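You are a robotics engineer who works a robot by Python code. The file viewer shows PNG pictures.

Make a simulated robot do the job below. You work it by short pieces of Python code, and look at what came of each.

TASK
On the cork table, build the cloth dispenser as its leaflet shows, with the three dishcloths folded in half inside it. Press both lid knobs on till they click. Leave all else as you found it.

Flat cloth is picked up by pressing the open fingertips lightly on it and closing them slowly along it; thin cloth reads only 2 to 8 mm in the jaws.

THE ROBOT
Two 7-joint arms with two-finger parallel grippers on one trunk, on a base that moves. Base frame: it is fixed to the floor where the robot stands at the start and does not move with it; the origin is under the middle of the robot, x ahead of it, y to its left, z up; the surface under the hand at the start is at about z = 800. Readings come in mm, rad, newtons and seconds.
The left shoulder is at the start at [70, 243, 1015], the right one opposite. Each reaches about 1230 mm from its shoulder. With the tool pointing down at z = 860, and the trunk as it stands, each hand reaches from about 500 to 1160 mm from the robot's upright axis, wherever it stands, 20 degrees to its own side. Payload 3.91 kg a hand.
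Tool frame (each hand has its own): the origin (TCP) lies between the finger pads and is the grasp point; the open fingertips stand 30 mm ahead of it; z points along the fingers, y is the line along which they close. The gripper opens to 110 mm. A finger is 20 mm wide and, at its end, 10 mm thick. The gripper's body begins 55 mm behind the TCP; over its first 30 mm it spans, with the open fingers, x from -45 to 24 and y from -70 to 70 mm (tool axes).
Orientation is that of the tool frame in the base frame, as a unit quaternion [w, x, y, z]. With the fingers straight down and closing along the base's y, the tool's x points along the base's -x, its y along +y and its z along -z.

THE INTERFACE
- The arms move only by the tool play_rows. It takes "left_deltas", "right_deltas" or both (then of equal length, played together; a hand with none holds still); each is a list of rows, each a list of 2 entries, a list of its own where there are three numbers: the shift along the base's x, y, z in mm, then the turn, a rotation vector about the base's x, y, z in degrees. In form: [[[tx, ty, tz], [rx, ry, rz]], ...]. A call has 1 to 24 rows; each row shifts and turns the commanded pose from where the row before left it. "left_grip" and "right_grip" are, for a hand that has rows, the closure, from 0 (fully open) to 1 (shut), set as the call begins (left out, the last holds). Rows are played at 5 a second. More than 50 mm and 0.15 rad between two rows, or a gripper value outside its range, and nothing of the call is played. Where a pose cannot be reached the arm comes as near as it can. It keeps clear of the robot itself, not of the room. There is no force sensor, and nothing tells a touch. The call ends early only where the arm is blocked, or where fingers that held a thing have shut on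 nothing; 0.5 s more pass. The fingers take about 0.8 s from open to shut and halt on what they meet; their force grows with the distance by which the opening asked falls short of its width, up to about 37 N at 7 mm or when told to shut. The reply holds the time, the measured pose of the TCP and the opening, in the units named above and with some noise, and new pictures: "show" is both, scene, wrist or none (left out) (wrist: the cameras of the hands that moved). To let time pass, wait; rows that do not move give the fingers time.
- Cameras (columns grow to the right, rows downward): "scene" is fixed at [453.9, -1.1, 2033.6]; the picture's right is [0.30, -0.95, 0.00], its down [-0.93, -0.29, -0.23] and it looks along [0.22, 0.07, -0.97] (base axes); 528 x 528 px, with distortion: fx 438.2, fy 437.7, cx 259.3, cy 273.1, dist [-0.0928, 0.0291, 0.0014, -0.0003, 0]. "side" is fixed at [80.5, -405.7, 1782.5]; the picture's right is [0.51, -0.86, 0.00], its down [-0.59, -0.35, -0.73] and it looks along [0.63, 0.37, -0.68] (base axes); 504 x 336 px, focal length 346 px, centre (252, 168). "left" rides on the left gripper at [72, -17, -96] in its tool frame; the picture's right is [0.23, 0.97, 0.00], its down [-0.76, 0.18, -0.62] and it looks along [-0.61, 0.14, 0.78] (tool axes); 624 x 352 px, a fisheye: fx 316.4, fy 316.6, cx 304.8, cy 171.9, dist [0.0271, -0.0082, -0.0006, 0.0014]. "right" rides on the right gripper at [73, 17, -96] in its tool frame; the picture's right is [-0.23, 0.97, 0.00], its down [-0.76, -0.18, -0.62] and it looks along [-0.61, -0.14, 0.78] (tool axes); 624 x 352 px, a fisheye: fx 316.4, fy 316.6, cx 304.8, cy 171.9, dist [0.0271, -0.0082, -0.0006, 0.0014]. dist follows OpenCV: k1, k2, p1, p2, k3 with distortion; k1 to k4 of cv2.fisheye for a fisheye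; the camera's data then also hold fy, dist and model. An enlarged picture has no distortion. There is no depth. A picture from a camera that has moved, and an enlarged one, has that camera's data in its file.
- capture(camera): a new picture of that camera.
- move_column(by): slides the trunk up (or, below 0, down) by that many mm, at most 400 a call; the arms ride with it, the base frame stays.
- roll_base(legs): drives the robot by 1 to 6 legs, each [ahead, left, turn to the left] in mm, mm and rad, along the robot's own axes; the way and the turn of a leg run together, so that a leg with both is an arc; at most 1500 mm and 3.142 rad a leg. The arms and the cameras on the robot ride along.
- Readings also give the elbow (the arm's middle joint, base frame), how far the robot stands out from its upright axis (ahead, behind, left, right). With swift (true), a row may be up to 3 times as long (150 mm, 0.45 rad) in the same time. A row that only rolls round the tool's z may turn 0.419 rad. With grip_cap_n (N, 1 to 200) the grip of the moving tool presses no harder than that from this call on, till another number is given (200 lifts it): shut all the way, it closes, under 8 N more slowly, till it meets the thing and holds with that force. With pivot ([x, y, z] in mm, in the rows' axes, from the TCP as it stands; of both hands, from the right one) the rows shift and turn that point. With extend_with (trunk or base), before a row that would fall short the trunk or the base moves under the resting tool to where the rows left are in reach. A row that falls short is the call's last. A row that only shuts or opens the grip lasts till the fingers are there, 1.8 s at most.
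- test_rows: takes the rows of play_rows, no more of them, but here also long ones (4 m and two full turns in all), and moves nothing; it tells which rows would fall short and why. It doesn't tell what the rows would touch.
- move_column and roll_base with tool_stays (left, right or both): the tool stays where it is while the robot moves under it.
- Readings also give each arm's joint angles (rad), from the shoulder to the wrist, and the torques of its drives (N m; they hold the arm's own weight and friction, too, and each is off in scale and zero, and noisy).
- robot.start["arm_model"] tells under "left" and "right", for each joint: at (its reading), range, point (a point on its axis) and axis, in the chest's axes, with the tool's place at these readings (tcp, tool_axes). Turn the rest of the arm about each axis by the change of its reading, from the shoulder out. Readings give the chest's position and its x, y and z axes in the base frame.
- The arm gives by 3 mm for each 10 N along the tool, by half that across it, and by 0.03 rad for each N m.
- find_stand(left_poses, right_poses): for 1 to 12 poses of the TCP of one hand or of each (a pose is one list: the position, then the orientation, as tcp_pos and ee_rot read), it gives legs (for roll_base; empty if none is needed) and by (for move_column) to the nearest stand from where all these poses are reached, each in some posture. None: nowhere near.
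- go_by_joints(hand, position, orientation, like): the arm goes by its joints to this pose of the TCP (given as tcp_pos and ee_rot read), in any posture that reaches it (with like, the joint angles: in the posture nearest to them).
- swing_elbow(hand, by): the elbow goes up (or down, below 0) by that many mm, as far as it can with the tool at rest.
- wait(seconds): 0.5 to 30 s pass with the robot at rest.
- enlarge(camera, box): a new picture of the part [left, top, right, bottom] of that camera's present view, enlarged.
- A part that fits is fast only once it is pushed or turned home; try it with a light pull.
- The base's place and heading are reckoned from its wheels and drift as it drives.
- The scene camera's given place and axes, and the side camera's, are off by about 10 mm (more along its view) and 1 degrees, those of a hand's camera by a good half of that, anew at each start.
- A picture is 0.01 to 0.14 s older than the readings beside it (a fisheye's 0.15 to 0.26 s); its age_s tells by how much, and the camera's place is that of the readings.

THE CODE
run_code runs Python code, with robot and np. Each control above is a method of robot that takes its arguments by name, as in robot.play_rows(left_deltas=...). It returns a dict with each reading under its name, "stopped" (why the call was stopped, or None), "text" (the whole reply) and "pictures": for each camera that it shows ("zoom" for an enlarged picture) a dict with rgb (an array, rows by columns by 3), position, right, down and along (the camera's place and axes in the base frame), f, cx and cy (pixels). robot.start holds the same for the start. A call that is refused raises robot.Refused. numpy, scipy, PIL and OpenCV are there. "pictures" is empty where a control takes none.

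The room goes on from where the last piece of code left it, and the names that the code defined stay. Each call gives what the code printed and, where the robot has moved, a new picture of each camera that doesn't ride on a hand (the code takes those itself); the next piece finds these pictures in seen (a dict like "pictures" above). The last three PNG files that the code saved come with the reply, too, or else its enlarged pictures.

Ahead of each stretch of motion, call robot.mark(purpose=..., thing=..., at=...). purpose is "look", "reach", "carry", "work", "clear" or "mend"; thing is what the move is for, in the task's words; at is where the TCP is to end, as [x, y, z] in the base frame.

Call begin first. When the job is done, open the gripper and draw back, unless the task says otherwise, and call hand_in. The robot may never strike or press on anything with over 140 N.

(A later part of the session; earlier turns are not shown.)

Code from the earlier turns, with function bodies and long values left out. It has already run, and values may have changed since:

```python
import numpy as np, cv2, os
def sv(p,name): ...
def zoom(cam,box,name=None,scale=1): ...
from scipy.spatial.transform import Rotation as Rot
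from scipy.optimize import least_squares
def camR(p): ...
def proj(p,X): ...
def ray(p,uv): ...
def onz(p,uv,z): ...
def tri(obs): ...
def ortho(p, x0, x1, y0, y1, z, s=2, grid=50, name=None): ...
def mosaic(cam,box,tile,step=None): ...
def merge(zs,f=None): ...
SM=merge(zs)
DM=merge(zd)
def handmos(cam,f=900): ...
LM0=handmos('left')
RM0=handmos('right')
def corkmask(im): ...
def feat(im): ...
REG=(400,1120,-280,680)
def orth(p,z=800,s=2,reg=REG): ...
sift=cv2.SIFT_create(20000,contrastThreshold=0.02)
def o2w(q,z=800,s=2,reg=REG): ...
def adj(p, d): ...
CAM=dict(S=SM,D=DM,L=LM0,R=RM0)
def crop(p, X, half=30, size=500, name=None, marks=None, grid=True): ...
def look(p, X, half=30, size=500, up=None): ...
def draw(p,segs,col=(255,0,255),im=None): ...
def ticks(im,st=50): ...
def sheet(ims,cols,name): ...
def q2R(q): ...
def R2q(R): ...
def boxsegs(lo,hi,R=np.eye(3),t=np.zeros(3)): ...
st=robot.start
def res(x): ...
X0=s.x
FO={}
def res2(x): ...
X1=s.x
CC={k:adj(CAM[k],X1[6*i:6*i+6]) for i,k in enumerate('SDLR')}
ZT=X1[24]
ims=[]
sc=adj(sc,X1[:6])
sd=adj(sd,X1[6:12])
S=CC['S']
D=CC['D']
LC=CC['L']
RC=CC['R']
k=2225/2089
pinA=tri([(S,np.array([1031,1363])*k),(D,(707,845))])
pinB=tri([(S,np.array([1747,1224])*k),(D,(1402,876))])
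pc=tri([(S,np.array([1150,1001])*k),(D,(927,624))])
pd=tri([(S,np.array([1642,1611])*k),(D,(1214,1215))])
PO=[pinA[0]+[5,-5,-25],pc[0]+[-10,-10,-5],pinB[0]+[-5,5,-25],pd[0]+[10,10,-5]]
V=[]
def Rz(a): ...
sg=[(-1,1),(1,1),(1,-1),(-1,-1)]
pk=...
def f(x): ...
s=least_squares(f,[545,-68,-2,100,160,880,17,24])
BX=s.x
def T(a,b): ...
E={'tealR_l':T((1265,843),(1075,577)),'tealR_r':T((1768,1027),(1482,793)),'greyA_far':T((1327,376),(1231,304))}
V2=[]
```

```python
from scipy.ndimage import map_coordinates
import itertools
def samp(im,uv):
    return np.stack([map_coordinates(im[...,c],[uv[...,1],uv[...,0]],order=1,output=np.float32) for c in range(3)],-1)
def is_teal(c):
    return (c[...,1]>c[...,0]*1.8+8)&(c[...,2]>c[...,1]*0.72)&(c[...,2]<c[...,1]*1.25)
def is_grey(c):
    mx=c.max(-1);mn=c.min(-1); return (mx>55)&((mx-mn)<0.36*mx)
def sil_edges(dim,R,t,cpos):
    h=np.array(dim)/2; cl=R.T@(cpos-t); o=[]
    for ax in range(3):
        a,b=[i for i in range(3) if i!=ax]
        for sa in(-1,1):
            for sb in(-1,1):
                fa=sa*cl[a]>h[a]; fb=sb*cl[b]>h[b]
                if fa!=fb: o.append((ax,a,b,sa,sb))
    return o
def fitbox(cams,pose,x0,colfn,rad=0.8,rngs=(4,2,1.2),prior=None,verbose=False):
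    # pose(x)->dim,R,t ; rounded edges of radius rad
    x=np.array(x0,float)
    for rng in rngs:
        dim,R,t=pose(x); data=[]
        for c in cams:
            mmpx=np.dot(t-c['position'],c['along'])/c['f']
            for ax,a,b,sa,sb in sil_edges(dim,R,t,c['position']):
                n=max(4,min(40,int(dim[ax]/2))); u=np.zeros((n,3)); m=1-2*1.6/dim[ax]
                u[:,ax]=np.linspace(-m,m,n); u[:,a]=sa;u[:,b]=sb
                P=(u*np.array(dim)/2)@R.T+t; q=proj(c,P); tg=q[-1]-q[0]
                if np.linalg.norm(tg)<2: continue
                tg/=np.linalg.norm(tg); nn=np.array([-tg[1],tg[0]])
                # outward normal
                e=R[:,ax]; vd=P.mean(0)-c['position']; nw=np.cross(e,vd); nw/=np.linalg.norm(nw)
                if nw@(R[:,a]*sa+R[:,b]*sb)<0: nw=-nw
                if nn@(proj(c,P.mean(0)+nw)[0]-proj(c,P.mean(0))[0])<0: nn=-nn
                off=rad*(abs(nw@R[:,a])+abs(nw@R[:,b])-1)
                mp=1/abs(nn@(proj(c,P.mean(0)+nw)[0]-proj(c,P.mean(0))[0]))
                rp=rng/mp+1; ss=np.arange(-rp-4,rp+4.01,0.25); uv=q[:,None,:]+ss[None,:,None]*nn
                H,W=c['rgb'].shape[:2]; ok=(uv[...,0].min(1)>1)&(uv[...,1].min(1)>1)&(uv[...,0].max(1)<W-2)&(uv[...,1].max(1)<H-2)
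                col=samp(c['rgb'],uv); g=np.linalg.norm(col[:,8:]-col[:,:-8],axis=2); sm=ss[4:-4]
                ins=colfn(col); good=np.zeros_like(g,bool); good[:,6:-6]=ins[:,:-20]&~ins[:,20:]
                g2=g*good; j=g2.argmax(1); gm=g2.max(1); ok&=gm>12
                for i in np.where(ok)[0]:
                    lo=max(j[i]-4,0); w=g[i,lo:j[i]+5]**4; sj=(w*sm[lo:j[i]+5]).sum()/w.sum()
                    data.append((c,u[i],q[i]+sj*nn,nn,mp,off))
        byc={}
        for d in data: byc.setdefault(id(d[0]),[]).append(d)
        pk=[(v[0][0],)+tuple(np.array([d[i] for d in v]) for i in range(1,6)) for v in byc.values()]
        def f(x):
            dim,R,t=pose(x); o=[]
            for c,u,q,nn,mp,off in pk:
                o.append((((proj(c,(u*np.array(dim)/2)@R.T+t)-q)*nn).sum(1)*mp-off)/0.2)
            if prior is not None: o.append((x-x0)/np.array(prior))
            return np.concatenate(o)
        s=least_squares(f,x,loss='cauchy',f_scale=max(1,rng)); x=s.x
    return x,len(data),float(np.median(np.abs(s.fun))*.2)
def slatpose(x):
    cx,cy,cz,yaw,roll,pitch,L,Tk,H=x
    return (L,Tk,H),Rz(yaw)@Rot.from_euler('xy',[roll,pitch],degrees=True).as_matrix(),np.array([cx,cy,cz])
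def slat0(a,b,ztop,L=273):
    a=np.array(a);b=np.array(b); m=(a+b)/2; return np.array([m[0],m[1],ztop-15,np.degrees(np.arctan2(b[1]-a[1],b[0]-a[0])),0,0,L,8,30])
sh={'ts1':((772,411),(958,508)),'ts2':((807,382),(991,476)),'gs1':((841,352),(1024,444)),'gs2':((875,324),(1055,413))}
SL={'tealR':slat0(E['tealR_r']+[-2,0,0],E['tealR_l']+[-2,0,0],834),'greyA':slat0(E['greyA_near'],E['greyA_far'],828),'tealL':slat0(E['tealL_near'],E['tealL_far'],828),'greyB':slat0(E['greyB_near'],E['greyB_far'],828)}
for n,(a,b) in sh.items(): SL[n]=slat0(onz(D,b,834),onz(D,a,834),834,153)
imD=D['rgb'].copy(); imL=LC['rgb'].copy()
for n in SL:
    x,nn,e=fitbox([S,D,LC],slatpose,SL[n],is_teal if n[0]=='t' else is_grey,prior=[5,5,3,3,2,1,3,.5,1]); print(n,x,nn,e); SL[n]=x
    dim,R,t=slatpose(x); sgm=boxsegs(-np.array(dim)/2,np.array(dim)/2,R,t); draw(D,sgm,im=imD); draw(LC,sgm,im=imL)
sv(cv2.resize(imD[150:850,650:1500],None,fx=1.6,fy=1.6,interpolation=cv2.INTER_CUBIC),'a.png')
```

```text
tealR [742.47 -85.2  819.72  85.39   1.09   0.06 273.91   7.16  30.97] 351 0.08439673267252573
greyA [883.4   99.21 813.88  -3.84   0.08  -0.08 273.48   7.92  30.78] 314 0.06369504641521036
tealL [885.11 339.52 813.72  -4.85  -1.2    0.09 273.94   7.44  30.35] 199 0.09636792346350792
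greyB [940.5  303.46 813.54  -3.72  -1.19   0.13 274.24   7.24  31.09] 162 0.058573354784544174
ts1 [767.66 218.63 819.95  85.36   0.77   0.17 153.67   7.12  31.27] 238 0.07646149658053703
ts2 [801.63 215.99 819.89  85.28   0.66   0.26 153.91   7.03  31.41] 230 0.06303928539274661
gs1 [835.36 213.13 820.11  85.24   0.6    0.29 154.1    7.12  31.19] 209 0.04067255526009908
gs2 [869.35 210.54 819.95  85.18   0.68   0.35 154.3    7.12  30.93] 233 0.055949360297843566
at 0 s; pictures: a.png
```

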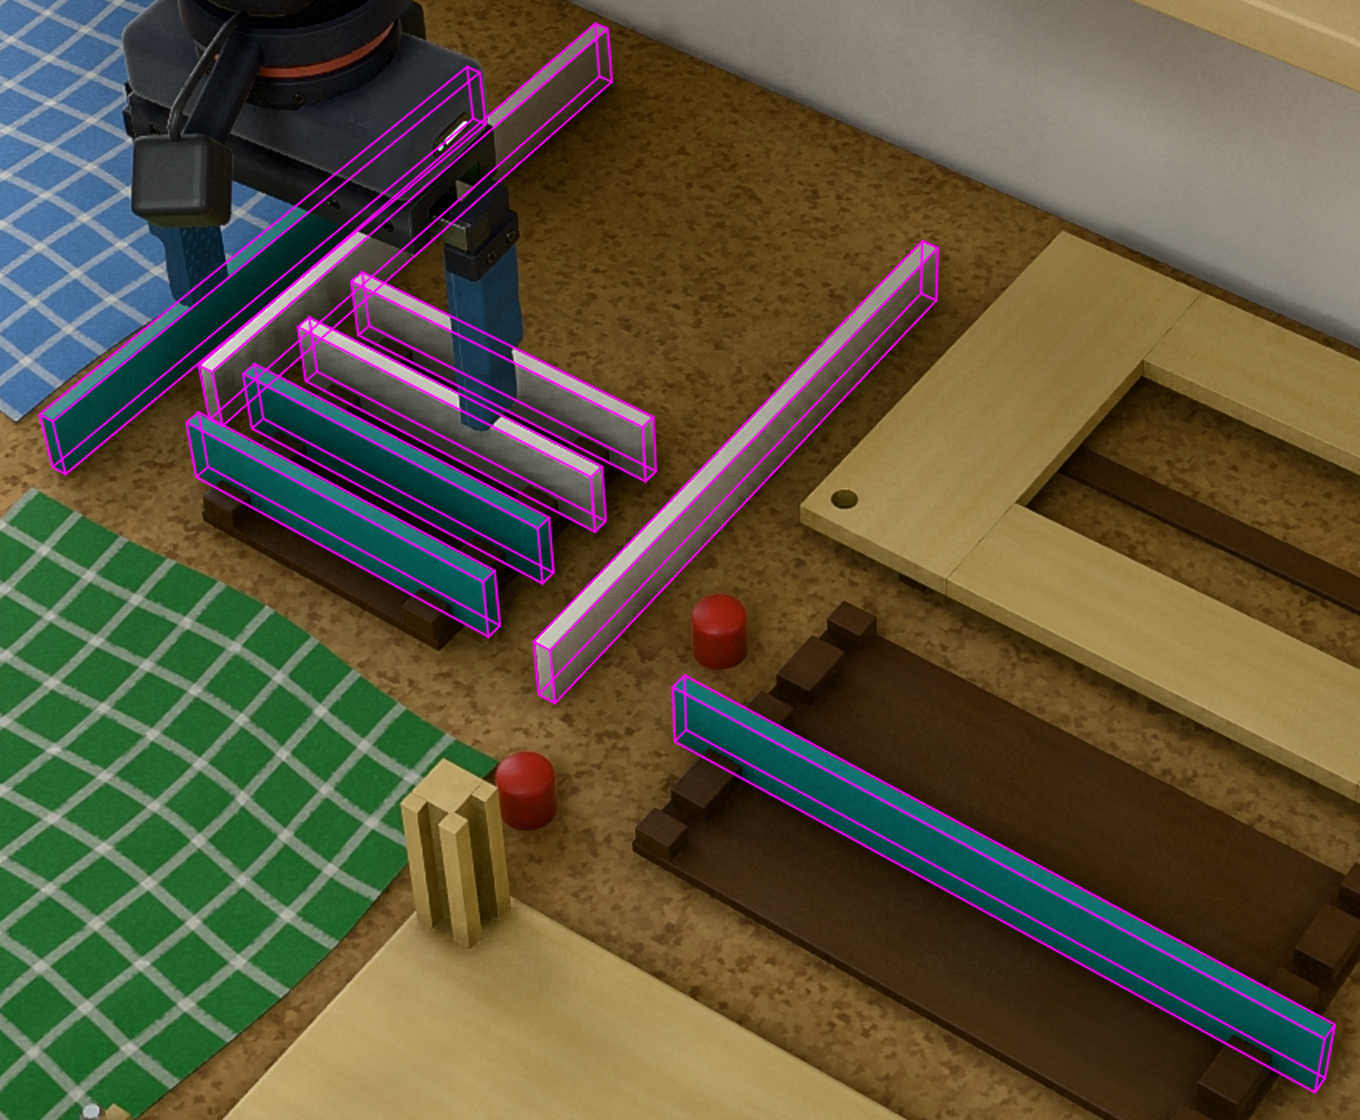

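```python
def line3(c1,a1,b1,c2,a2,b2,ys):
    n1=np.cross(*ray(c1,[a1,b1])); n2=np.cross(*ray(c2,[a2,b2]))
    return np.array([np.linalg.solve([n1,n2,[0,1,0]],[n1@c1['position'],n2@c2['position'],y]) for y in ys])
print('shelf lower front',line3(S,np.array([440,58])*k,np.array([2080,626])*k,D,(985,1),(1798,325),[480,300,100,-100,-300]))
print('shelf upper front',line3(S,np.array([428,36])*k,np.array([2080,608])*k,D,(1050,2),(1798,289),[480,300,100,-100,-300]))
print('lid NL',T((1298,647),(1151,468)),'hole',T((1326,633),(1178,462)),'winNL',T((1450,607),(1289,466)),'winNR',T((1767,721),(1538,585)),'winFL',T((1514,432),(1365,374)))
print('knobs',T((1171,930),(978,632)),T((1264,759),(1100,534)))
cl={'green':[(1140,906),(950,1355),(504,1168)],'black':[(257,567),(458,1160),(30,982)],'blue':[(474,141),(868,288),(270,519)]}
for n,p in cl.items(): print(n,onz(S,np.array(p)*k,ZT+1.5))
print(onz(D,[(672,456),(637,442),(661,413),(392,297),(75,508),(323,690),(357,705),(658,924),(416,272)],ZT+1.5))
V3=[look(D,[880,55,820],40,500),look(D,[870,-200,815],50,500),look(D,[800,60,810],30,500),look(S,[880,45,825],30,500),look(D,[460,85,812],40,500),look(D,[445,-215,812],40,500)]
sheet([ticks(v['rgb']) for v in V3],3,'a.png')
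```

```text
shelf lower front [[ 925.66  480.   1107.08]
 [ 911.72  300.   1107.35]
 [ 896.24  100.   1107.65]
 [ 880.76 -100.   1107.96]
 [ 865.28 -300.   1108.26]]
shelf upper front [[ 927.77  480.   1119.65]
 [ 912.48  300.   1122.56]
 [ 895.49  100.   1125.78]
 [ 878.5  -100.   1129.  ]
 [ 861.52 -300.   1132.23]]
lid NL [866.99  63.81 818.07] hole [878.72  51.13 819.4 ] winNL [914.01  -9.74 815.07] winNR [ 897.29 -187.65  819.91] winFL [1022.15  -15.01  810.73]
knobs [698.95  84.76 819.65] [802.39  63.6  817.53]
green [[710.61 105.8  799.35]
 [460.61 131.45 799.35]
 [485.47 381.2  799.35]]
black [[756.73 627.4  799.35]
 [482.64 405.46 799.35]
 [506.69 654.99 799.35]]
blue [[1036.02  605.19  799.35]
 [1011.58  357.19  799.35]
 [ 785.08  631.1   799.35]]
[[734.57 351.24 799.35]
 [732.99 379.69 799.35]
 [761.99 383.65 799.35]
 [757.11 626.86 799.35]
 [506.98 654.32 799.35]
 [482.64 405.76 799.35]
 [484.8  380.14 799.35]
 [460.91 132.2  799.35]
 [785.55 631.73 799.35]]
at 0 s; pictures: a.png
```

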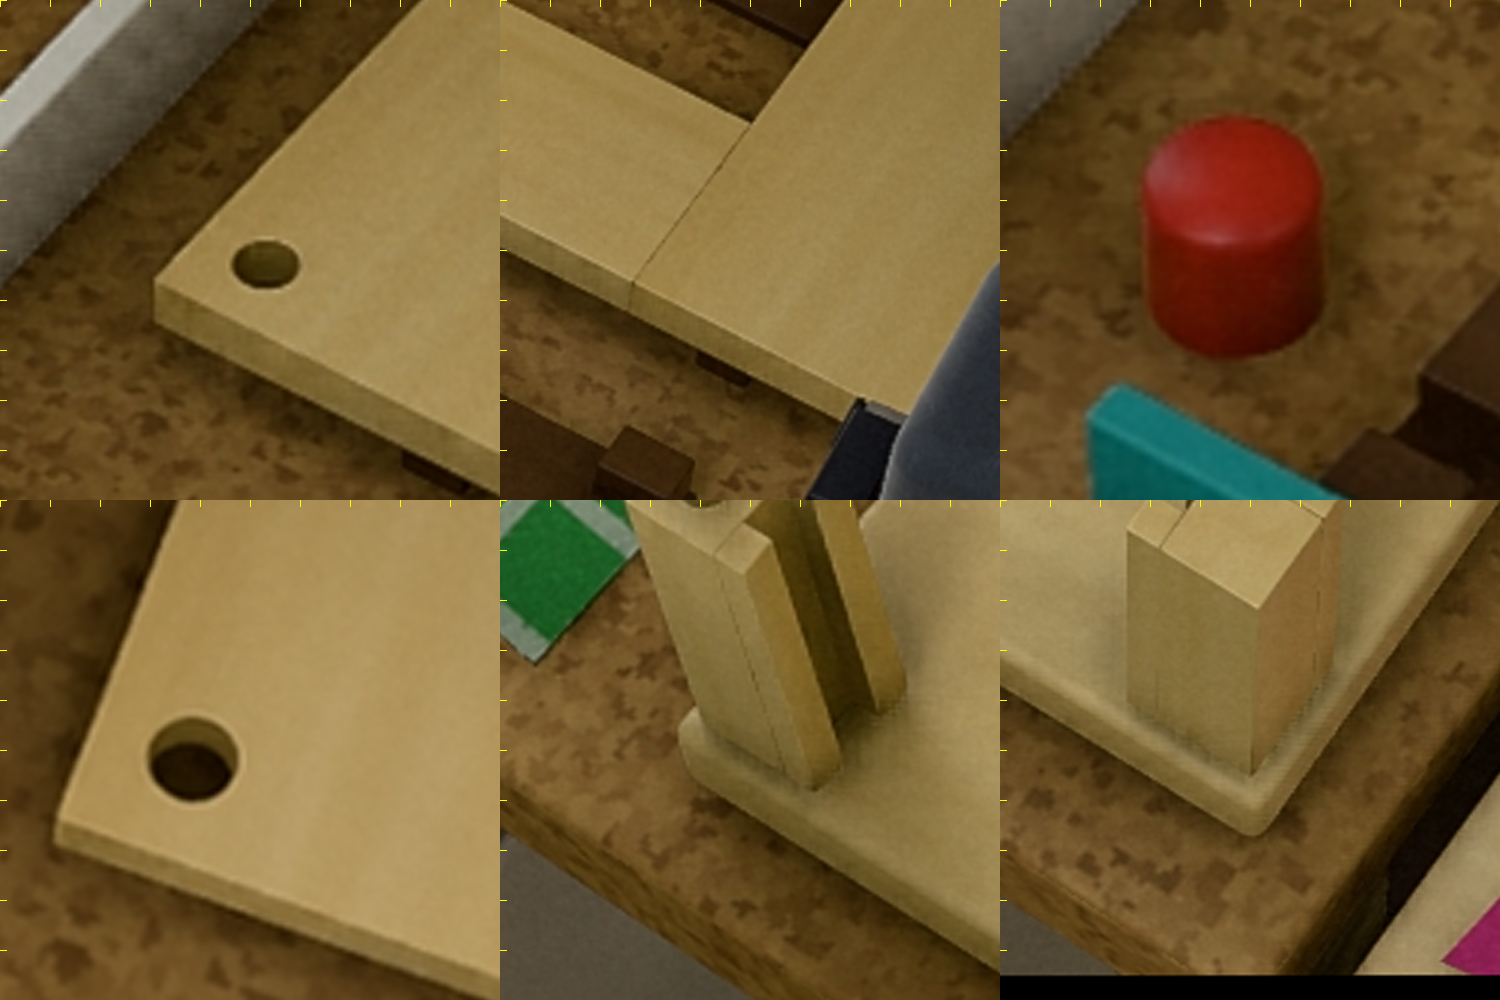

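```python
def Rh(yaw): return Rz(yaw)@np.diag([-1.,1,-1])
def B2W(p,B=None):
    B=BX if B is None else B
    return Rz(B[2])@np.array([p[0],p[1],0.])+[B[0],B[1],p[2]]
def PZ(p,yaw): return [float(v) for v in p]+[float(v) for v in R2q(Rh(yaw))]
y0=BX[2]
LP={'near':(B2W([-84,0,852]),y0-90),'far':(B2W([84,0,852]),y0-90),'lw':(B2W([0,144,852]),y0),'rw':(B2W([0,-144,852]),y0),
'tealL':([885,340,838],-5),'gs2':([869,210,842],-95),'blue':([910,590,828],-95),'black':([632,610,828],-95),'green':([608,335,828],-95),'clothin':(B2W([-55,95,850]),y0-90),'pinA':([467,84,915],0)}
RP={'near':(B2W([-84,0,852]),y0+90),'far':(B2W([84,0,852]),y0+90),'rw':(B2W([0,-144,852]),y0),'tealR':([742,-85,842],85),'greyA':([883,99,838],-4),
'blue':([890,400,828],85),'black':([612,420,828],85),'green':([588,150,828],85),'clothin':(B2W([-55,-95,850]),y0+90),'lid':([880,-95,835],85),'lidon':(B2W([-72,0,905]),y0+90),'pinB':([623,-220,915],0)}
r=robot.find_stand(left_poses=[PZ(*v) for v in LP.values()],right_poses=[PZ(*v) for v in RP.values()]); print(r['text'])
for h,PP in (('left',LP),('right',RP)):
    t=np.array(st[h+'_tcp_pos']); R=q2R(st[h+'_ee_rot'])
    for n,(p,yw) in PP.items():
        r=robot.test_rows(**{h+'_deltas':[[list(map(float,np.array(p)-t)),list(map(float,np.degrees(Rot.from_matrix(Rh(yw)@R.T).as_rotvec())))]]})
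        print(h,n,r['text'])
```

```text
legs: [[0.0, 150.0, 0.0]]
by: 100.0
left near every row is in reach
left far every row is in reach
left lw every row is in reach
left rw every row is in reach
left tealL every row is in reach
left gs2 every row is in reach
left blue every row is in reach
left black every row is in reach
left green every row is in reach
left clothin every row is in reach
left pinA every row is in reach
right near every row is in reach
right far every row is in reach
right rw every row is in reach
right tealR every row is in reach
right greyA every row is in reach
right blue right hand would fall short: row 1 (row 1: the arm would meet the other arm; short by 139.0 mm and 0.262 rad; no clear posture reaches the last pose from here; it does with the base 71.0 mm ahead and 71.0 to the left; it does with the tool turned by [0.332, -0.401, 0.0] rad about the base axes; with extend_with the robot looks for a place from which the rows are in reach)
right black right hand would fall short: row 1 (row 1: the arm would meet the other arm; short by 348.0 mm and 0.663 rad; another posture of the arm reaches the last pose; with extend_with the robot looks for a place from which the rows are in reach)
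right green every row is in reach
right clothin every row is in reach
right lid every row is in reach
right lidon every row is in reach
right pinB every row is in reach
at 0 s; pictures: scene, side
```

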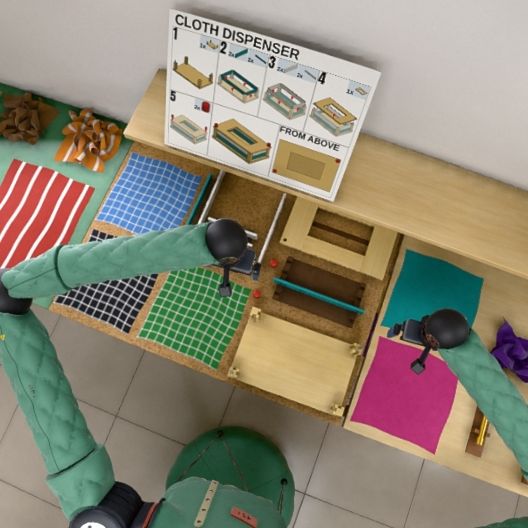

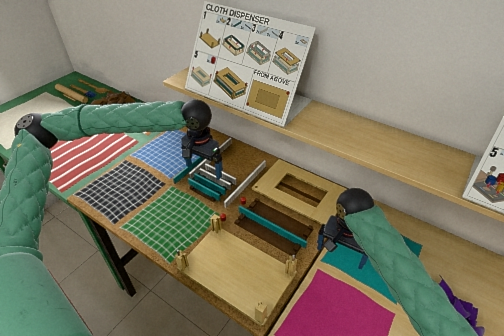

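```python
AM=robot.start['arm_model']
def fk(h,q,rd):
    m=AM[h]; R=np.eye(3); t=np.zeros(3); pts=[]
    for i in range(7):
        p=R@np.array(m['point'][i])+t; pts.append(p); a=R@np.array(m['axis'][i]); a/=np.linalg.norm(a)
        Ri=Rot.from_rotvec(a*(q[i]-m['at'][i])).as_matrix(); R=Ri@R; t=Ri@(t-p)+p
    C=np.array(rd['chest axes']).T; c=np.array(rd['chest position'])
    return np.array(pts)@C.T+c, C@(R@np.array(m['tcp'])+t)+c, C@R@np.array(m['tool_axes']).T
pts,tc,Rt=fk('left',st['left_joint angles'],st); print(pts,tc,Rt)
def ik(h,p,R,q0,rd,ez=None):
    lo,hi=np.array(AM[h]['range']).T
    def f(q):
        pts,t,Rr=fk(h,q,rd); o=np.r_[t-p,300*Rot.from_matrix(Rr@R.T).as_rotvec(),(q-q0)*1.0]
        return o if ez is None else np.r_[o,(pts[3][2]-ez)*.2]
    s=least_squares(f,np.clip(q0,lo+1e-3,hi-1e-3),bounds=(lo,hi)); return s.x,np.linalg.norm(s.fun[:6])
def shelfd(P):
    # distance of points to the shelf slab + leaflet (front face x=888.5+.0774y, z 1107..1400, y<485)
    P=np.atleast_2d(P); dx=np.maximum(888.5+.0774*P[:,1]-P[:,0],0); dz=np.maximum(1107-P[:,2],0); dy=np.maximum(P[:,1]-485,0)
    return np.sqrt(dx**2+dz**2+dy**2)
def armclear(pts):
    s=np.linspace(0,1,12)[:,None]; P=pts[5]*(1-s)+pts[3]*s; r=46+s[:,0]*20
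    return float((shelfd(P)-r).min())
for h,PP in (('left',LP),('right',RP)):
    for n,(p,yw) in PP.items():
        q,e=ik(h,np.array(p,float),Rh(yw),np.array(st[h+'_joint angles']),st); pts,_,_=fk(h,q,st)
        print(h,n,q,'err %.1f'%e,'elbow',pts[3].round(),'wrist',pts[5].round(),'shelf %.0f'%armclear(pts))
# wrist ball size
c=look(D,fk('left',st['left_joint angles'],st)[0][5],100,500); c2=look(S,fk('left',st['left_joint angles'],st)[0][5],100,500); sheet([ticks(c['rgb']),ticks(c2['rgb'])],2,'a.png')
```

```text
[[  69.99  155.8  1014.96]
 [  69.98  242.5  1014.97]
 [ 181.18  354.12 1053.7 ]
 [ 464.58  587.8  1152.51]
 [ 559.08  457.84 1185.35]
 [ 692.13  148.99 1231.58]
 [ 692.62  148.87 1176.57]] [ 693.65  148.63 1041.65] [[-1.   -0.    0.01]
 [-0.    1.   -0.  ]
 [-0.01 -0.   -1.  ]]
left near [ 1.68  0.41 -1.61  2.29  1.65 -1.51  0.25] err 0.0 elbow [ 578.  423. 1069.] wrist [ 461.  -63. 1042.] shelf 279
left far [ 1.67  0.41 -1.63  1.96  1.65 -1.52 -0.09] err 0.0 elbow [ 578.  424. 1065.] wrist [ 629.  -74. 1042.] shelf 216
left lw [ 1.72  0.72 -1.67  2.26  1.66 -1.5   1.47] err 0.0 elbow [ 497.  571. 1075.] wrist [ 554.   75. 1042.] shelf 301
left rw [ 1.72  0.14 -1.65  1.94  1.69 -1.46  1.72] err 0.0 elbow [ 605.  281. 1092.] wrist [ 536. -212. 1042.] shelf 239
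left tealL [ 1.68  0.82 -1.72  1.47  1.65 -1.51  0.56] err 0.0 elbow [ 465.  612. 1053.] wrist [ 885.  340. 1028.] shelf 39
left gs2 [ 1.66  0.69 -1.68  1.54  1.64 -1.53 -0.82] err 0.0 elbow [ 509.  558. 1051.] wrist [ 869.  210. 1032.] shelf 37
left blue [ 1.65  0.95 -1.71  1.17  1.64 -1.52 -1.44] err 0.0 elbow [ 415.  660. 1038.] wrist [ 910.  590. 1018.] shelf 94
left black [ 1.74  1.47 -1.74  1.89  1.58 -1.56 -1.24] err 0.0 elbow [ 160.  777. 1024.] wrist [ 632.  610. 1018.] shelf 294
left green [ 1.71  1.19 -1.72  2.18  1.6  -1.52 -0.67] err 0.0 elbow [ 303.  731. 1042.] wrist [ 608.  335. 1018.] shelf 273
left clothin [ 1.68  0.62 -1.62  2.34  1.64 -1.52  0.08] err 0.0 elbow [ 528.  529. 1064.] wrist [ 496.   30. 1040.] shelf 339
left pinA [ 1.83  0.75 -1.61  2.42  1.8  -1.52  1.66] err 0.0 elbow [ 477.  584. 1122.] wrist [ 467.   84. 1105.] shelf 382
right near [ 1.67  0.7  -1.6   2.44  1.65 -1.54  0.23] err 0.0 elbow [ 506. -562. 1056.] wrist [ 461.  -63. 1042.] shelf 277
right far [ 1.66  0.69 -1.62  2.1   1.64 -1.55 -0.11] err 0.0 elbow [ 508. -559. 1052.] wrist [ 629.  -74. 1042.] shelf 216
right rw [ 1.71  1.03 -1.66  2.36  1.64 -1.54  1.38] err 0.0 elbow [ 378. -687. 1054.] wrist [ 536. -212. 1042.] shelf 296
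right tealR [ 1.65  0.64 -1.63  1.84  1.62 -1.54 -0.29] err 0.0 elbow [ 525. -536. 1046.] wrist [ 742.  -85. 1032.] shelf 113
right greyA [ 1.64  0.21 -1.65  1.27  1.65 -1.52  1.13] err 0.0 elbow [ 606. -318. 1048.] wrist [ 883.   99. 1028.] shelf 34
right blue [ 1.57 -0.4  -1.57  0.54  1.57 -1.54 -0.54] err 16.9 elbow [ 553.    3. 1017.] wrist [ 877.  385. 1018.] shelf 52
right black [ 1.63 -0.24 -1.62  1.36  1.64 -1.52  0.11] err 0.0 elbow [ 586.  -79. 1042.] wrist [ 612.  420. 1018.] shelf 237
right green [ 1.63  0.27 -1.62  1.94  1.61 -1.51  0.19] err 0.0 elbow [ 601. -350. 1044.] wrist [ 588.  150. 1018.] shelf 202
right clothin [ 1.68  0.94 -1.62  2.45  1.64 -1.54  0.  ] err 0.0 elbow [ 419. -656. 1051.] wrist [ 484. -160. 1040.] shelf 351
right lid [ 1.63  0.52 -1.64  1.47  1.63 -1.54 -0.54] err 0.0 elbow [ 558. -478. 1041.] wrist [ 880.  -95. 1025.] shelf 36
right lidon [ 1.72  0.7  -1.52  2.4   1.75 -1.58  0.19] err 0.0 elbow [ 502. -564. 1082.] wrist [ 473.  -64. 1095.] shelf 278
right pinB [ 1.77  0.97 -1.62  2.15  1.73 -1.61  1.18] err 0.0 elbow [ 400. -668. 1081.] wrist [ 623. -220. 1105.] shelf 202
at 0 s; pictures: a.png
```

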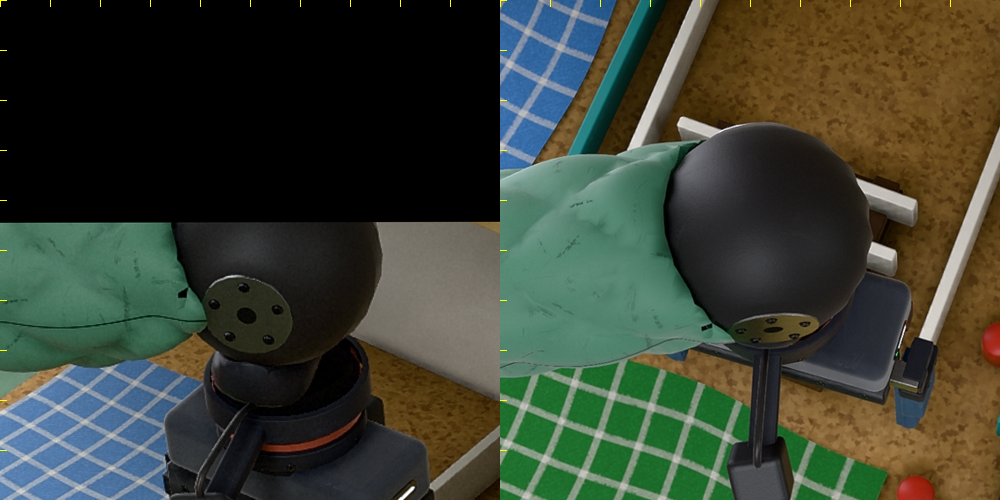

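```python
from scipy.spatial.transform import Slerp
from scipy.ndimage import uniform_filter1d
def cT(p):
    T=np.eye(4); T[:3,:3]=camR(p).T; T[:3,3]=p['position']; return T
def setT(p,T):
    o=dict(p); o['position']=T[:3,3].copy(); o['right'],o['down'],o['along']=T[:3,:3].T.copy(); return o
def mkT(R,t):
    T=np.eye(4);T[:3,:3]=R;T[:3,3]=t;return T
inv=np.linalg.inv
DT={'scene':inv(cT(SM))@cT(S),'side':inv(cT(DM))@cT(D),'left':inv(cT(LM0))@cT(LC),'right':inv(cT(RM0))@cT(RC)}
def fix(cam,p): return setT(p,cT(p)@DT[cam])
rd=dict(robot.start)
def pose(h): return np.array(rd[h+'_tcp_pos'],float),q2R(rd[h+'_ee_rot'])
def toolT(h): t,R=pose(h); return mkT(R,t)
def yawof(R): return float(np.degrees(np.arctan2(-R[0,1],R[1,1])))
HE={h:inv(toolT(h))@cT(c) for h,c in (('left',LC),('right',RC))}
# cork map
def corkfeats(p,reg=REG,s=2):
    im=ortho(p,*reg,ZT,s,0); h=(feat(im)*500+128).clip(0,255).astype(np.uint8)
    m=cv2.erode(corkmask(im).astype(np.uint8),np.ones((9,9),np.uint8))
    kp,de=sift.detectAndCompute(h,m)
    if not kp: return np.zeros((0,3)),np.zeros((0,128),np.float32)
    return o2w(np.array([q.pt for q in kp]),ZT,s,reg),de
from scipy.spatial import cKDTree
MAP=[corkfeats(c) for c in (S,D,LC)]
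def locate(p,rad=8,verbose=True):
    W,de=corkfeats(p); A=[];B=[]
    if len(W)<10: return p,0
    for MW,md in MAP:
        nb=cKDTree(MW[:,:2]).query_ball_point(W[:,:2],rad)
        for i,js in enumerate(nb):
            if js:
                d=np.linalg.norm(md[js]-de[i],axis=1); j=d.argmin()
                if d[j]<190: A.append(W[i]);B.append(MW[js[j]])
    if len(A)<20: return p,len(A)
    A=np.array(A);B=np.array(B); U=proj(p,A)
    def f(x): return np.r_[((onz(adj(p,x),U,ZT)-B)[:,:2]/.25).ravel(),x/np.array([1,1,1,.3,.3,.3])]
    x=least_squares(f,np.zeros(6),loss='cauchy',f_scale=6).x; s=least_squares(f,x,loss='cauchy')
    e=np.linalg.norm(s.fun[:-6].reshape(-1,2),axis=1)*.25; n=int((e<.6).sum())
    if verbose: print('locate',n,'of',len(A),s.x,'med %.2f'%np.median(e))
    return adj(p,s.x),n
RAW={'scene':robot.start['pictures']['scene'],'side':robot.start['pictures']['side']}
def view(cam,P,margin=12):
    # sharp mosaic of a fixed camera round the points P
    q=proj(fix(cam,RAW[cam]),P); H,W=RAW[cam]['rgb'].shape[:2]; tw,th=(88,88) if cam=='scene' else (84,56)
    lo=q.min(0)-margin; hi=q.max(0)+margin; c=(lo+hi)/2; sz=np.maximum(hi-lo,[tw,th]); sz=np.minimum(sz,[W,H])
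    lo=np.clip(c-sz/2,0,[W,H]-sz); return fix(cam,merge(mosaic(cam,[lo[0],lo[1],lo[0]+sz[0],lo[1]+sz[1]],(tw,th))))
LOG=[]
def hview(h,loc=True):
    m=fix(h,handmos(h))
    if loc:
        m2,n=locate(m)
        if n>=20:
            LOG.append((h,toolT(h),cT(m2),n)); T=cT(m2)@inv(HE[h]); t,R=pose(h)
            print(h,'true-told tcp',T[:3,3]-t,np.degrees(Rot.from_matrix(T[:3,:3]@R.T).as_rotvec())); return m2
    return m
def plan(h,wps,sm=0.3,start=None):
    # wps: (pos, R or yaw or None, speed)
    t,R=pose(h) if start is None else start; P=[t];Rs=[R];T=[0]
    for p,r,v in wps:
        r=Rs[-1] if r is None else (Rh(r) if np.isscalar(r) else r); p=np.array(p,float)
        T.append(T[-1]+max(np.linalg.norm(p-P[-1])/v,Rot.from_matrix(r@Rs[-1].T).magnitude()/0.70,0.02)); P.append(p);Rs.append(r)
    return sample(np.array(T),np.array(P),Rs,sm)
def sample(T,P,Rs,sm):
    n=int(np.ceil((T[-1]+sm)/0.2-1e-6)); T=T*(n*0.2-sm)/T[-1]
    tt=np.arange(-100,n*20+101)*0.01-sm/2; tc=tt.clip(0,T[-1])
    p=np.stack([np.interp(tc,T,P[:,i]) for i in range(3)],1); q=Slerp(T,Rot.from_matrix(Rs))(tc).as_quat()
    for i in range(1,len(q)):
        if q[i]@q[i-1]<0: q[i]*=-1
    w=max(1,int(round(sm/0.01))//2*2+1); p=uniform_filter1d(p,w,axis=0); q=uniform_filter1d(q,w,axis=0)
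    idx=100+np.arange(n+1)*20; p=p[idx]; r=Rot.from_quat(q[idx]).as_matrix(); p[0]=P[0];p[-1]=P[-1]; r[0]=Rs[0]; r[-1]=Rs[-1]
    return p,r
def rows(path):
    p,r=path
    return [[[round(float(v),3) for v in p[i+1]-p[i]],[round(float(v),4) for v in np.degrees(Rot.from_matrix(r[i+1]@r[i].T).as_rotvec())]] for i in range(len(p)-1)]
def ballclear(path):
    p,r=path; s=np.linspace(0,1,5)[:,None,None]; b=p-190*r[:,:,2]; b=(b[:-1]*(1-s)+b[1:]*s).reshape(-1,3); return float(shelfd(b).min()-42)
ZR=[[0,0,0],[0,0,0]]
def upd(r):
    for kk,v in r.items():
        if kk not in('pictures','text'): rd[kk]=v
def status(hs=('left','right')):
    for h in hs:
        t,R=pose(h); print(h,t,'yaw %.2f'%yawof(R),'z-axis',np.round(R[:,2],4).tolist(),'open',rd[h+'_gripper_width'],'elbow',rd[h+'_elbow'],'q',np.round(rd[h+'_joint angles'],2).tolist())
    print('t',rd['time'],'stopped',rd['stopped'],'chest',rd['chest position'])
def play(left=None,right=None,lo=None,ro=None,test=True,**kw):
    # left/right: paths or row lists; lo/ro: openings in mm
    Rw={h:(rows(p) if isinstance(p,tuple) else list(p)) for h,p in (('left',left),('right',right)) if p is not None}
    for h,p in (('left',left),('right',right)):
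        if isinstance(p,tuple):
            c=ballclear(p); assert c>8,('shelf',h,c)
    n=max(len(v) for v in Rw.values())
    for h in Rw: Rw[h]=Rw[h]+[ZR]*(n-len(Rw[h]))
    nc=int(np.ceil(n/24)); cuts=np.linspace(0,n,nc+1).round().astype(int)
    for a,b in zip(cuts[:-1],cuts[1:]):
        args={h+'_deltas':v[a:b] for h,v in Rw.items()}
        if test and n>2:
            tx=robot.test_rows(**args)['text']
            if 'fall short' in tx: raise RuntimeError(tx)
        if a==0:
            if lo is not None: args['left_grip']=float(1-lo/110)
            if ro is not None: args['right_grip']=float(1-ro/110)
        r=robot.play_rows(**args,**kw); upd(r)
        if r['stopped']: print('STOPPED',r['text']); break
    status(list(Rw)); return r
def mark(p,thing,at): robot.mark(purpose=p,thing=thing,at=[round(float(v),1) for v in at])
def grip(h,o,**kw): return play(**{h:[ZR],h[0]+'o':o},**kw)
def vert(c,uv,P):
    d=ray(c,uv)[0]; t=((P[:2]-c['position'][:2])@d[:2])/(d[:2]@d[:2]); return c['position']+t*d
print('floor',vert(V3[5],(253,274),B2W([-95.8,-155.84,0])),vert(V3[4],(311,291),B2W([-95.8,155.84-23.6,0])))
print('plate bottom',vert(V3[5],(255,338),B2W([-99,-159,0])))
V4=[look(S,B2W([sx*86,sy*146,881]),20,450) for sx,sy in sg]
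ims=[]
def postsegs(B,z=None):
    z=B[5] if z is None else z; o=[]
    for sx,sy in sg:
        for (a0,a1,b0,b1) in ((0,17,0,17),(17,23.6,0,7),(0,7,17,23.6),(17,23.6,17,23.6)):
            c=[B2W([sx*(B[3]-a),sy*(B[4]-b),z],B) for a,b in((a0,b0),(a1,b0),(a1,b1),(a0,b1))]
            o+=[(c[i],c[(i+1)%4]) for i in range(4)]
    return o
sheet([draw(v,postsegs(BX)) for v in V4],4,'a.png')
```

```text
floor [ 439.93 -218.35  816.55] [457.06  69.72 816.49]
plate bottom [ 436.41 -221.05  800.36]
at 0 s; pictures: a.png
```

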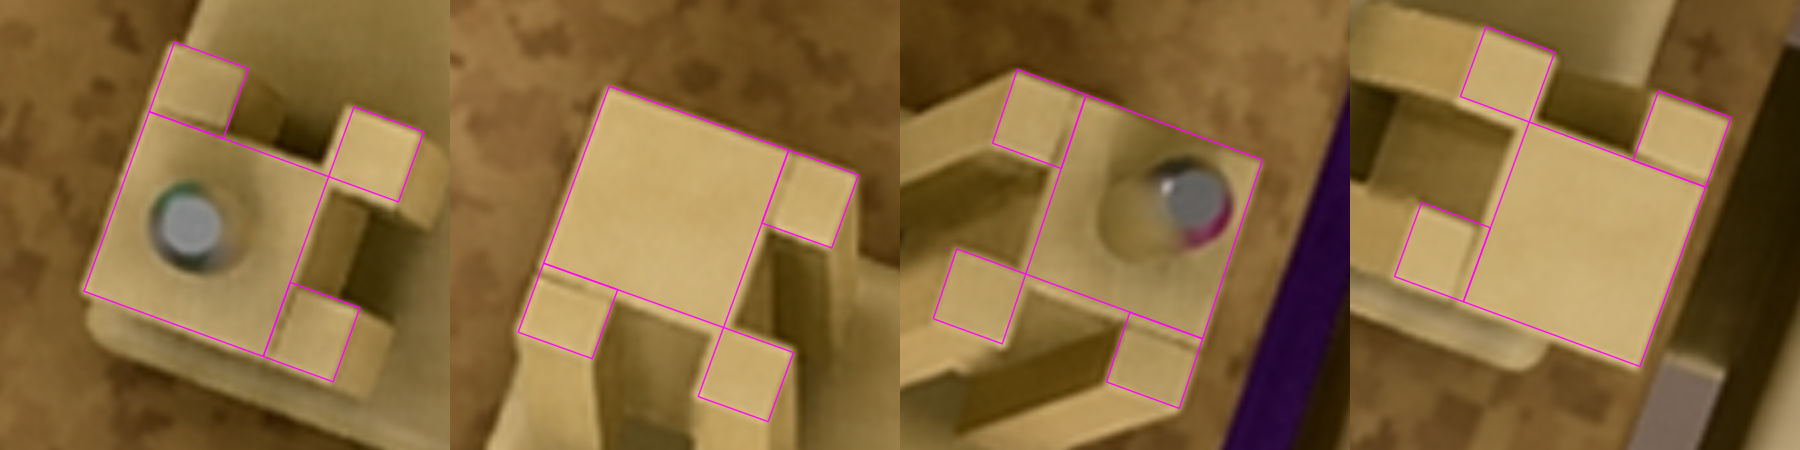

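```python
ZF=816.4
a=SL['tealR']; b=SL['tealL']
gR=np.array([a[0],a[1],a[2]+22]); gL=np.array([b[0],b[1],b[2]+22])
pR=gR+[0,0,38]; pL=gL+Rz(b[3])@[-35,0,40]
mark('reach','long teal slats',pR)
play(left=plan('left',[(pL+[-30,-10,35],b[3],170),(pL,b[3],90)]),right=plan('right',[(pR+[0,-10,25],a[3],200),(pR,a[3],90)]),lo=26,ro=26)
hl=hview('left'); hr=hview('right')
sheet([look(hl,pose('left')[0]+[0,0,-30],70,600),look(hr,pose('right')[0]+[0,0,-30],70,600)],2,'a.png')
```

```text
left [849.4 343.5 877.3] yaw -4.70 z-axis [-0.0002, -0.004, -1.0] open 26.5 elbow [436.0, 640.1, 1064.0] q [1.71, 0.89, -1.66, 1.6, 1.66, -1.58, 0.63]
right [741.6 -84.1 882.1] yaw 85.30 z-axis [0.0015, 0.0014, -1.0] open 25.4 elbow [520.0, -540.0, 1065.0] q [1.68, 0.65, -1.59, 1.86, 1.66, -1.59, -0.28]
t 4.0 stopped None chest [10.5, 1.3, 1014.2]
locate 1924 of 1954 [ 0.26  0.1  -1.22 -0.02  0.02  0.  ] med 0.11
left true-told tcp [ 0.04  0.16 -1.42] [ 0.05  0.01 -0.07]
locate 1110 of 1209 [ 1.68  0.07 -1.29 -0.04  0.08 -0.01] med 0.13
right true-told tcp [ 0.98 -0.56 -1.21] [ 0.06 -0.02 -0.  ]
at 4 s; pictures: scene, side, a.png
```

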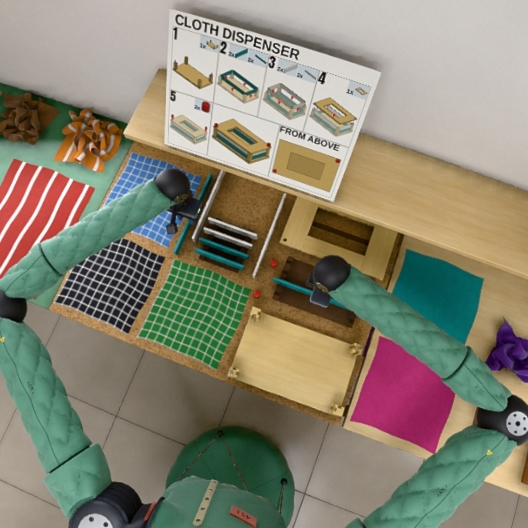

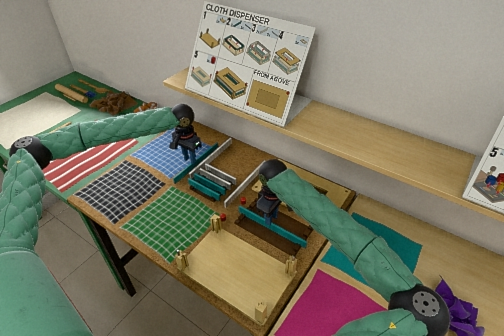

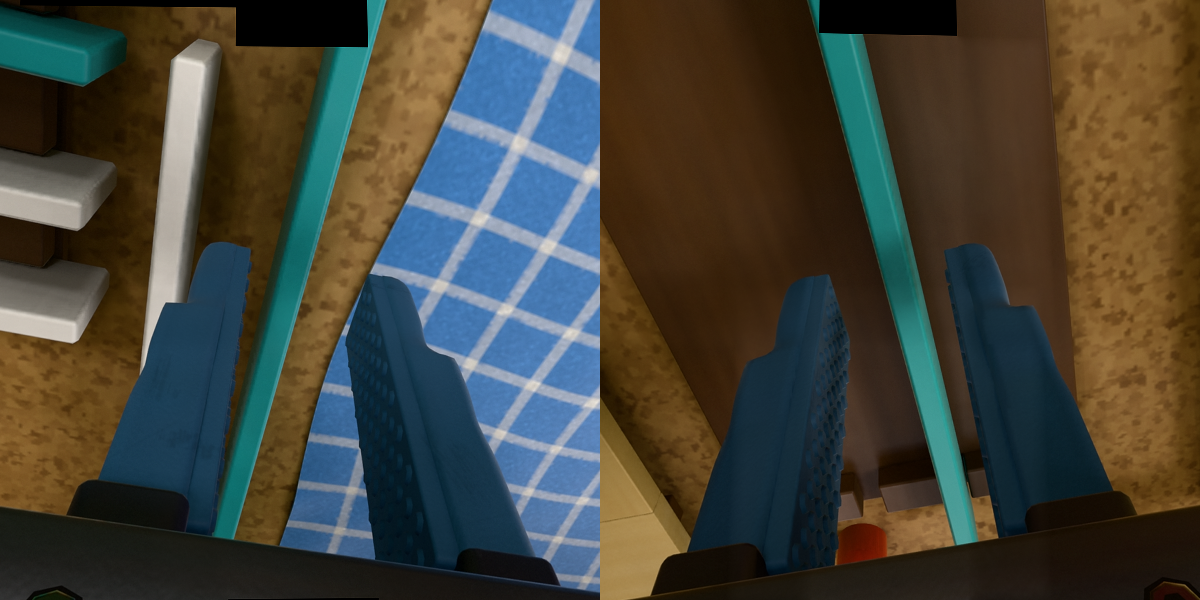

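```python
OFF={'left':np.zeros(3),'right':np.zeros(3)}; OFFR={'left':np.eye(3),'right':np.eye(3)}
def told(h): return np.array(rd[h+'_tcp_pos'],float),q2R(rd[h+'_ee_rot'])
def pose(h): t,R=told(h); return t+OFF[h],R
def toolT(h): t,R=told(h); return mkT(R,t)
def hview(h,loc=True):
    m=fix(h,handmos(h)); m['position']=m['position']+OFF[h]
    if loc:
        m2,n=locate(m)
        if n>=40:
            LOG.append((h,toolT(h),cT(m2),n)); T=cT(m2)@inv(HE[h]); t,R=told(h); OFF[h]=T[:3,3]-t
            print(h,'true-told tcp',OFF[h],np.degrees(Rot.from_matrix(T[:3,:3]@R.T).as_rotvec())); return m2
    return m
for h,c in (('left',hl),('right',hr)): OFF[h]=(cT(c)@inv(HE[h]))[:3,3]-told(h)[0]
S1=view('scene',[[750,380,800],[1050,380,800],[750,60,800],[1050,60,800]])
PRI=[5,5,3,3,2,1,.3,.2,.3]
for n,cams in (('tealL',[S,S1,D,LC,hl]),('tealR',[S,D,LC,hr]),('greyB',[S,S1,D,LC,hl]),('greyA',[S,S1,D,LC,hl]),('ts1',[S1,D,LC,hl]),('ts2',[S1,D,LC,hl]),('gs1',[S1,D,LC,hl]),('gs2',[S1,D,LC,hl])):
    x0=SL[n].copy(); x0[6:]=[274 if x0[6]>200 else 154,7.2,31.2]
    x,nn,e=fitbox(cams,slatpose,x0,is_teal if n[0]=='t' else is_grey,prior=PRI,rngs=(2,1.2)); print(n,x,nn,'%.2f'%e); SL[n]=x
a=SL['tealR']; b=SL['tealL']
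gR=np.array([a[0],a[1],a[2]+22]); gL=np.array([b[0],b[1],b[2]+22])
mark('reach','long teal slats',gR)
play(left=plan('left',[(gL+Rz(b[3])@[-8,0,16],b[3],80),(gL,b[3],60)]),right=plan('right',[(gR+[0,0,16],a[3],80),(gR,a[3],60)]))
play(left=[ZR],right=[ZR],lo=0,ro=0)
```

```text
tealL [885.08 339.51 813.74  -4.82  -1.2    0.13 273.91   7.43  30.43] 316 0.09
tealR [742.45 -85.21 819.77  85.39   1.31   0.05 273.94   7.2   30.72] 412 0.09
greyB [940.7  303.44 813.49  -3.74   0.03   0.11 273.85   7.85  31.16] 294 0.07
greyA [883.35  99.19 813.96  -3.85   0.06  -0.1  273.38   7.92  30.86] 488 0.07
ts1 [767.7  218.71 819.88  85.32   1.12   0.31 153.82   7.06  31.16] 362 0.08
ts2 [801.61 215.93 819.92  85.37   1.32   0.15 153.72   7.12  30.93] 428 0.08
gs1 [835.52 213.22 819.91  85.31   0.92   0.22 153.99   7.13  31.14] 360 0.08
gs2 [869.4  210.56 819.85  85.3    0.97   0.19 154.14   7.07  30.91] 348 0.05
left [885.24 339.36 835.18] yaw -4.81 z-axis [-0.0002, -0.004, -1.0] open 26.5 elbow [459.0, 618.0, 1051.0] q [1.67, 0.83, -1.68, 1.51, 1.64, -1.53, 0.58]
right [742.18 -84.86 841.79] yaw 85.30 z-axis [0.0001, 0.0028, -1.0] open 25.4 elbow [521.0, -541.0, 1044.0] q [1.64, 0.65, -1.61, 1.87, 1.61, -1.56, -0.27]
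t 5.5 stopped None chest [10.9, 1.3, 1013.9]
left [885.24 339.56 835.28] yaw -4.82 z-axis [-0.0038, 0.0042, -1.0] open 6.9 elbow [460.0, 617.0, 1051.0] q [1.67, 0.83, -1.69, 1.5, 1.64, -1.54, 0.58]
right [742.48 -85.46 841.59] yaw 85.30 z-axis [0.0001, 0.0028, -1.0] open 6.7 elbow [521.0, -541.0, 1044.0] q [1.64, 0.65, -1.61, 1.87, 1.61, -1.56, -0.28]
t 6.3 stopped None chest [10.8, 1.2, 1013.9]
at 6 s; pictures: scene, side, 135_zoom.png, 136_zoom.png, 137_zoom.png
```

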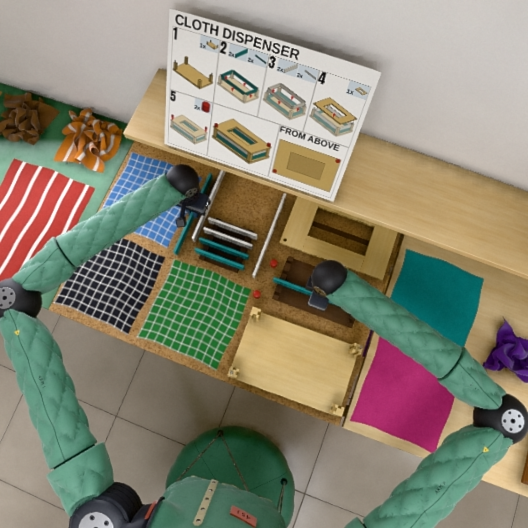

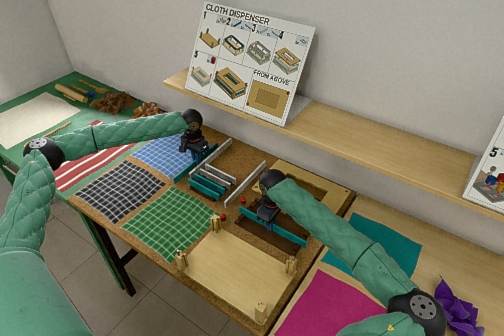

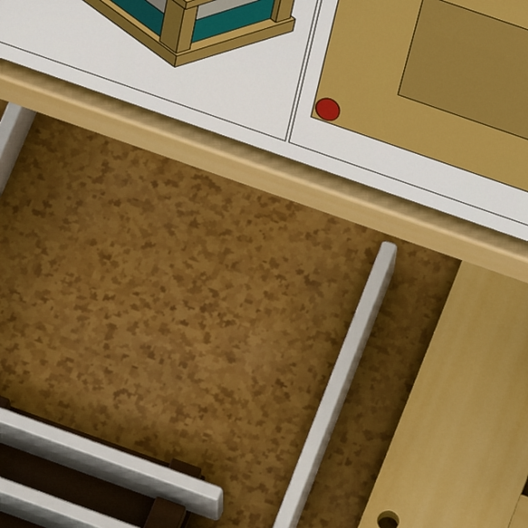

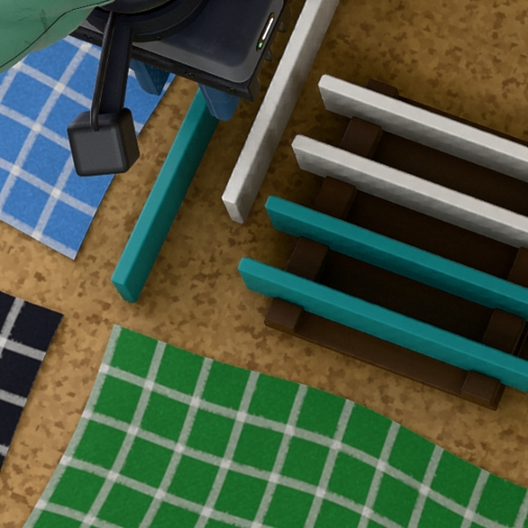

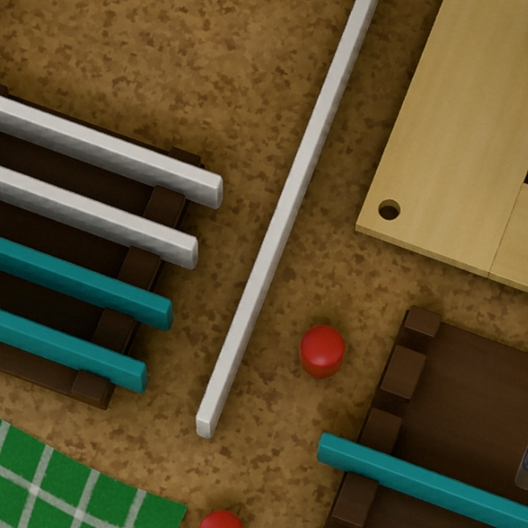

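```python
def slatT(x): _,R,t=slatpose(x); return mkT(R,t)
HELD={}
def took(h,n):
    x=SL[n].copy(); x[4]=0; T=inv(mkT(pose(h)[1],pose(h)[0]))@slatT(x)
    flip=T[0,0]<0
    HELD[h]=dict(n=n,t=np.array([T[0,3],0,T[2,3]]),L=274 if x[6]>200 else 154)
    print(h,HELD[h])
def wallpos(w,zb):
    p={'far':(84,0),'near':(-84,0),'left':(0,144),'right':(0,-144)}[w]; return B2W([p[0],p[1],zb+15.6])
def wallyaw(h,w): return BX[2]+(0 if w in('left','right') else (90 if h=='right' else -90))
def tcpfor(h,w,zb):
    R=Rh(wallyaw(h,w)); return wallpos(w,zb)-R@HELD[h]['t'],R
def measure(h,w,extra=(),show=True,loc=True):
    t,R=pose(h); H=HELD[h]; hv=hview(h,loc); t,R=pose(h); c=t+R@H['t']
    ends=[c+R@[s*H['L']/2,0,0] for s in(1,-1)]
    cams=[view('scene',ends),view('side',ends),hv]+list(extra)
    x0=np.r_[c,yawof(R),0,0,H['L'],7.4,31.1]
    x,nn,e=fitbox(cams,slatpose,x0,is_teal if H['n'][0]=='t' else is_grey,prior=[3,3,3,1,.5,1,.3,.2,.3],rngs=(3,1.5,1))
    dim,Rs,ts=slatpose(x); tg=wallpos(w,0); Rw=Rz(wallyaw(h,w))
    print('slat',x,nn,'%.2f'%e,'pred',c)
    for s_ in(1,-1):
        e_=ts+Rs@[s_*dim[0]/2,0,-dim[2]/2]; d=Rw.T@(e_-tg)-[s_*dim[0]/2,0,0]; print(' end',s_,'along %.2f across %.2f zbottom %.2f'%(d[0],d[1],e_[2]))
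    if show:
        sgm=boxsegs(-np.array(dim)/2,np.array(dim)/2,Rs,ts); ims=[]
        for cc in cams[:2]:
            for s_ in(1,-1):
                v=look(cc,ts+Rs@[s_*dim[0]/2,0,-15],28,330); ims.append(draw(v,postsegs(BX),(0,0,255),draw(v,sgm)))
        v=look(hv,ts+Rs@[(dim[0]/2)*(1 if (Rs[:,0]@R[:,0])<0 else -1),0,-15],28,330); ims.append(draw(v,postsegs(BX),(0,0,255),draw(v,sgm)))
        sheet(ims,5,'a.png')
    H['x']=x; H['cams']=cams; return x
took('right','tealR'); took('left','tealL')
p,R=tcpfor('right','far',888); t=pose('right')[0]
mark('carry','long teal slat',p)
play(right=plan('right',[(t+[0,0,35],None,90),([700,-78,950],R,170),(p+[0,0,28],R,150),(p,R,70)]))
x=measure('right','far')
```

```text
right {'n': 'tealR', 't': array([-0.19,  0.  , 21.82]), 'L': 274}
left {'n': 'tealL', 't': array([ 0.07,  0.  , 21.54]), 'L': 274}
right [628.68 -73.56 925.49] yaw 86.76 z-axis [-0.0058, -0.0055, -1.0] open 6.7 elbow [503.0, -559.0, 1089.0] q [1.74, 0.69, -1.54, 2.1, 1.75, -1.63, -0.1]
t 8.8 stopped None chest [10.5, 1.2, 1013.5]
locate 780 of 903 [ 0.48 -0.19  5.67 -0.09  0.12  0.03] med 0.14
right true-told tcp [ 0.77 -1.41  4.38] [-0.02  0.01  0.09]
slat [629.36 -73.05 902.26  87.32   1.36  -0.34 273.24   7.34  30.28] 174 0.12 pred [628.35 -74.34 909.26]
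 end 1 along 0.76 across 1.95 zbottom 887.93
 end -1 along 0.79 across -2.08 zbottom 886.32
at 9 s; pictures: scene, side, a.png
```

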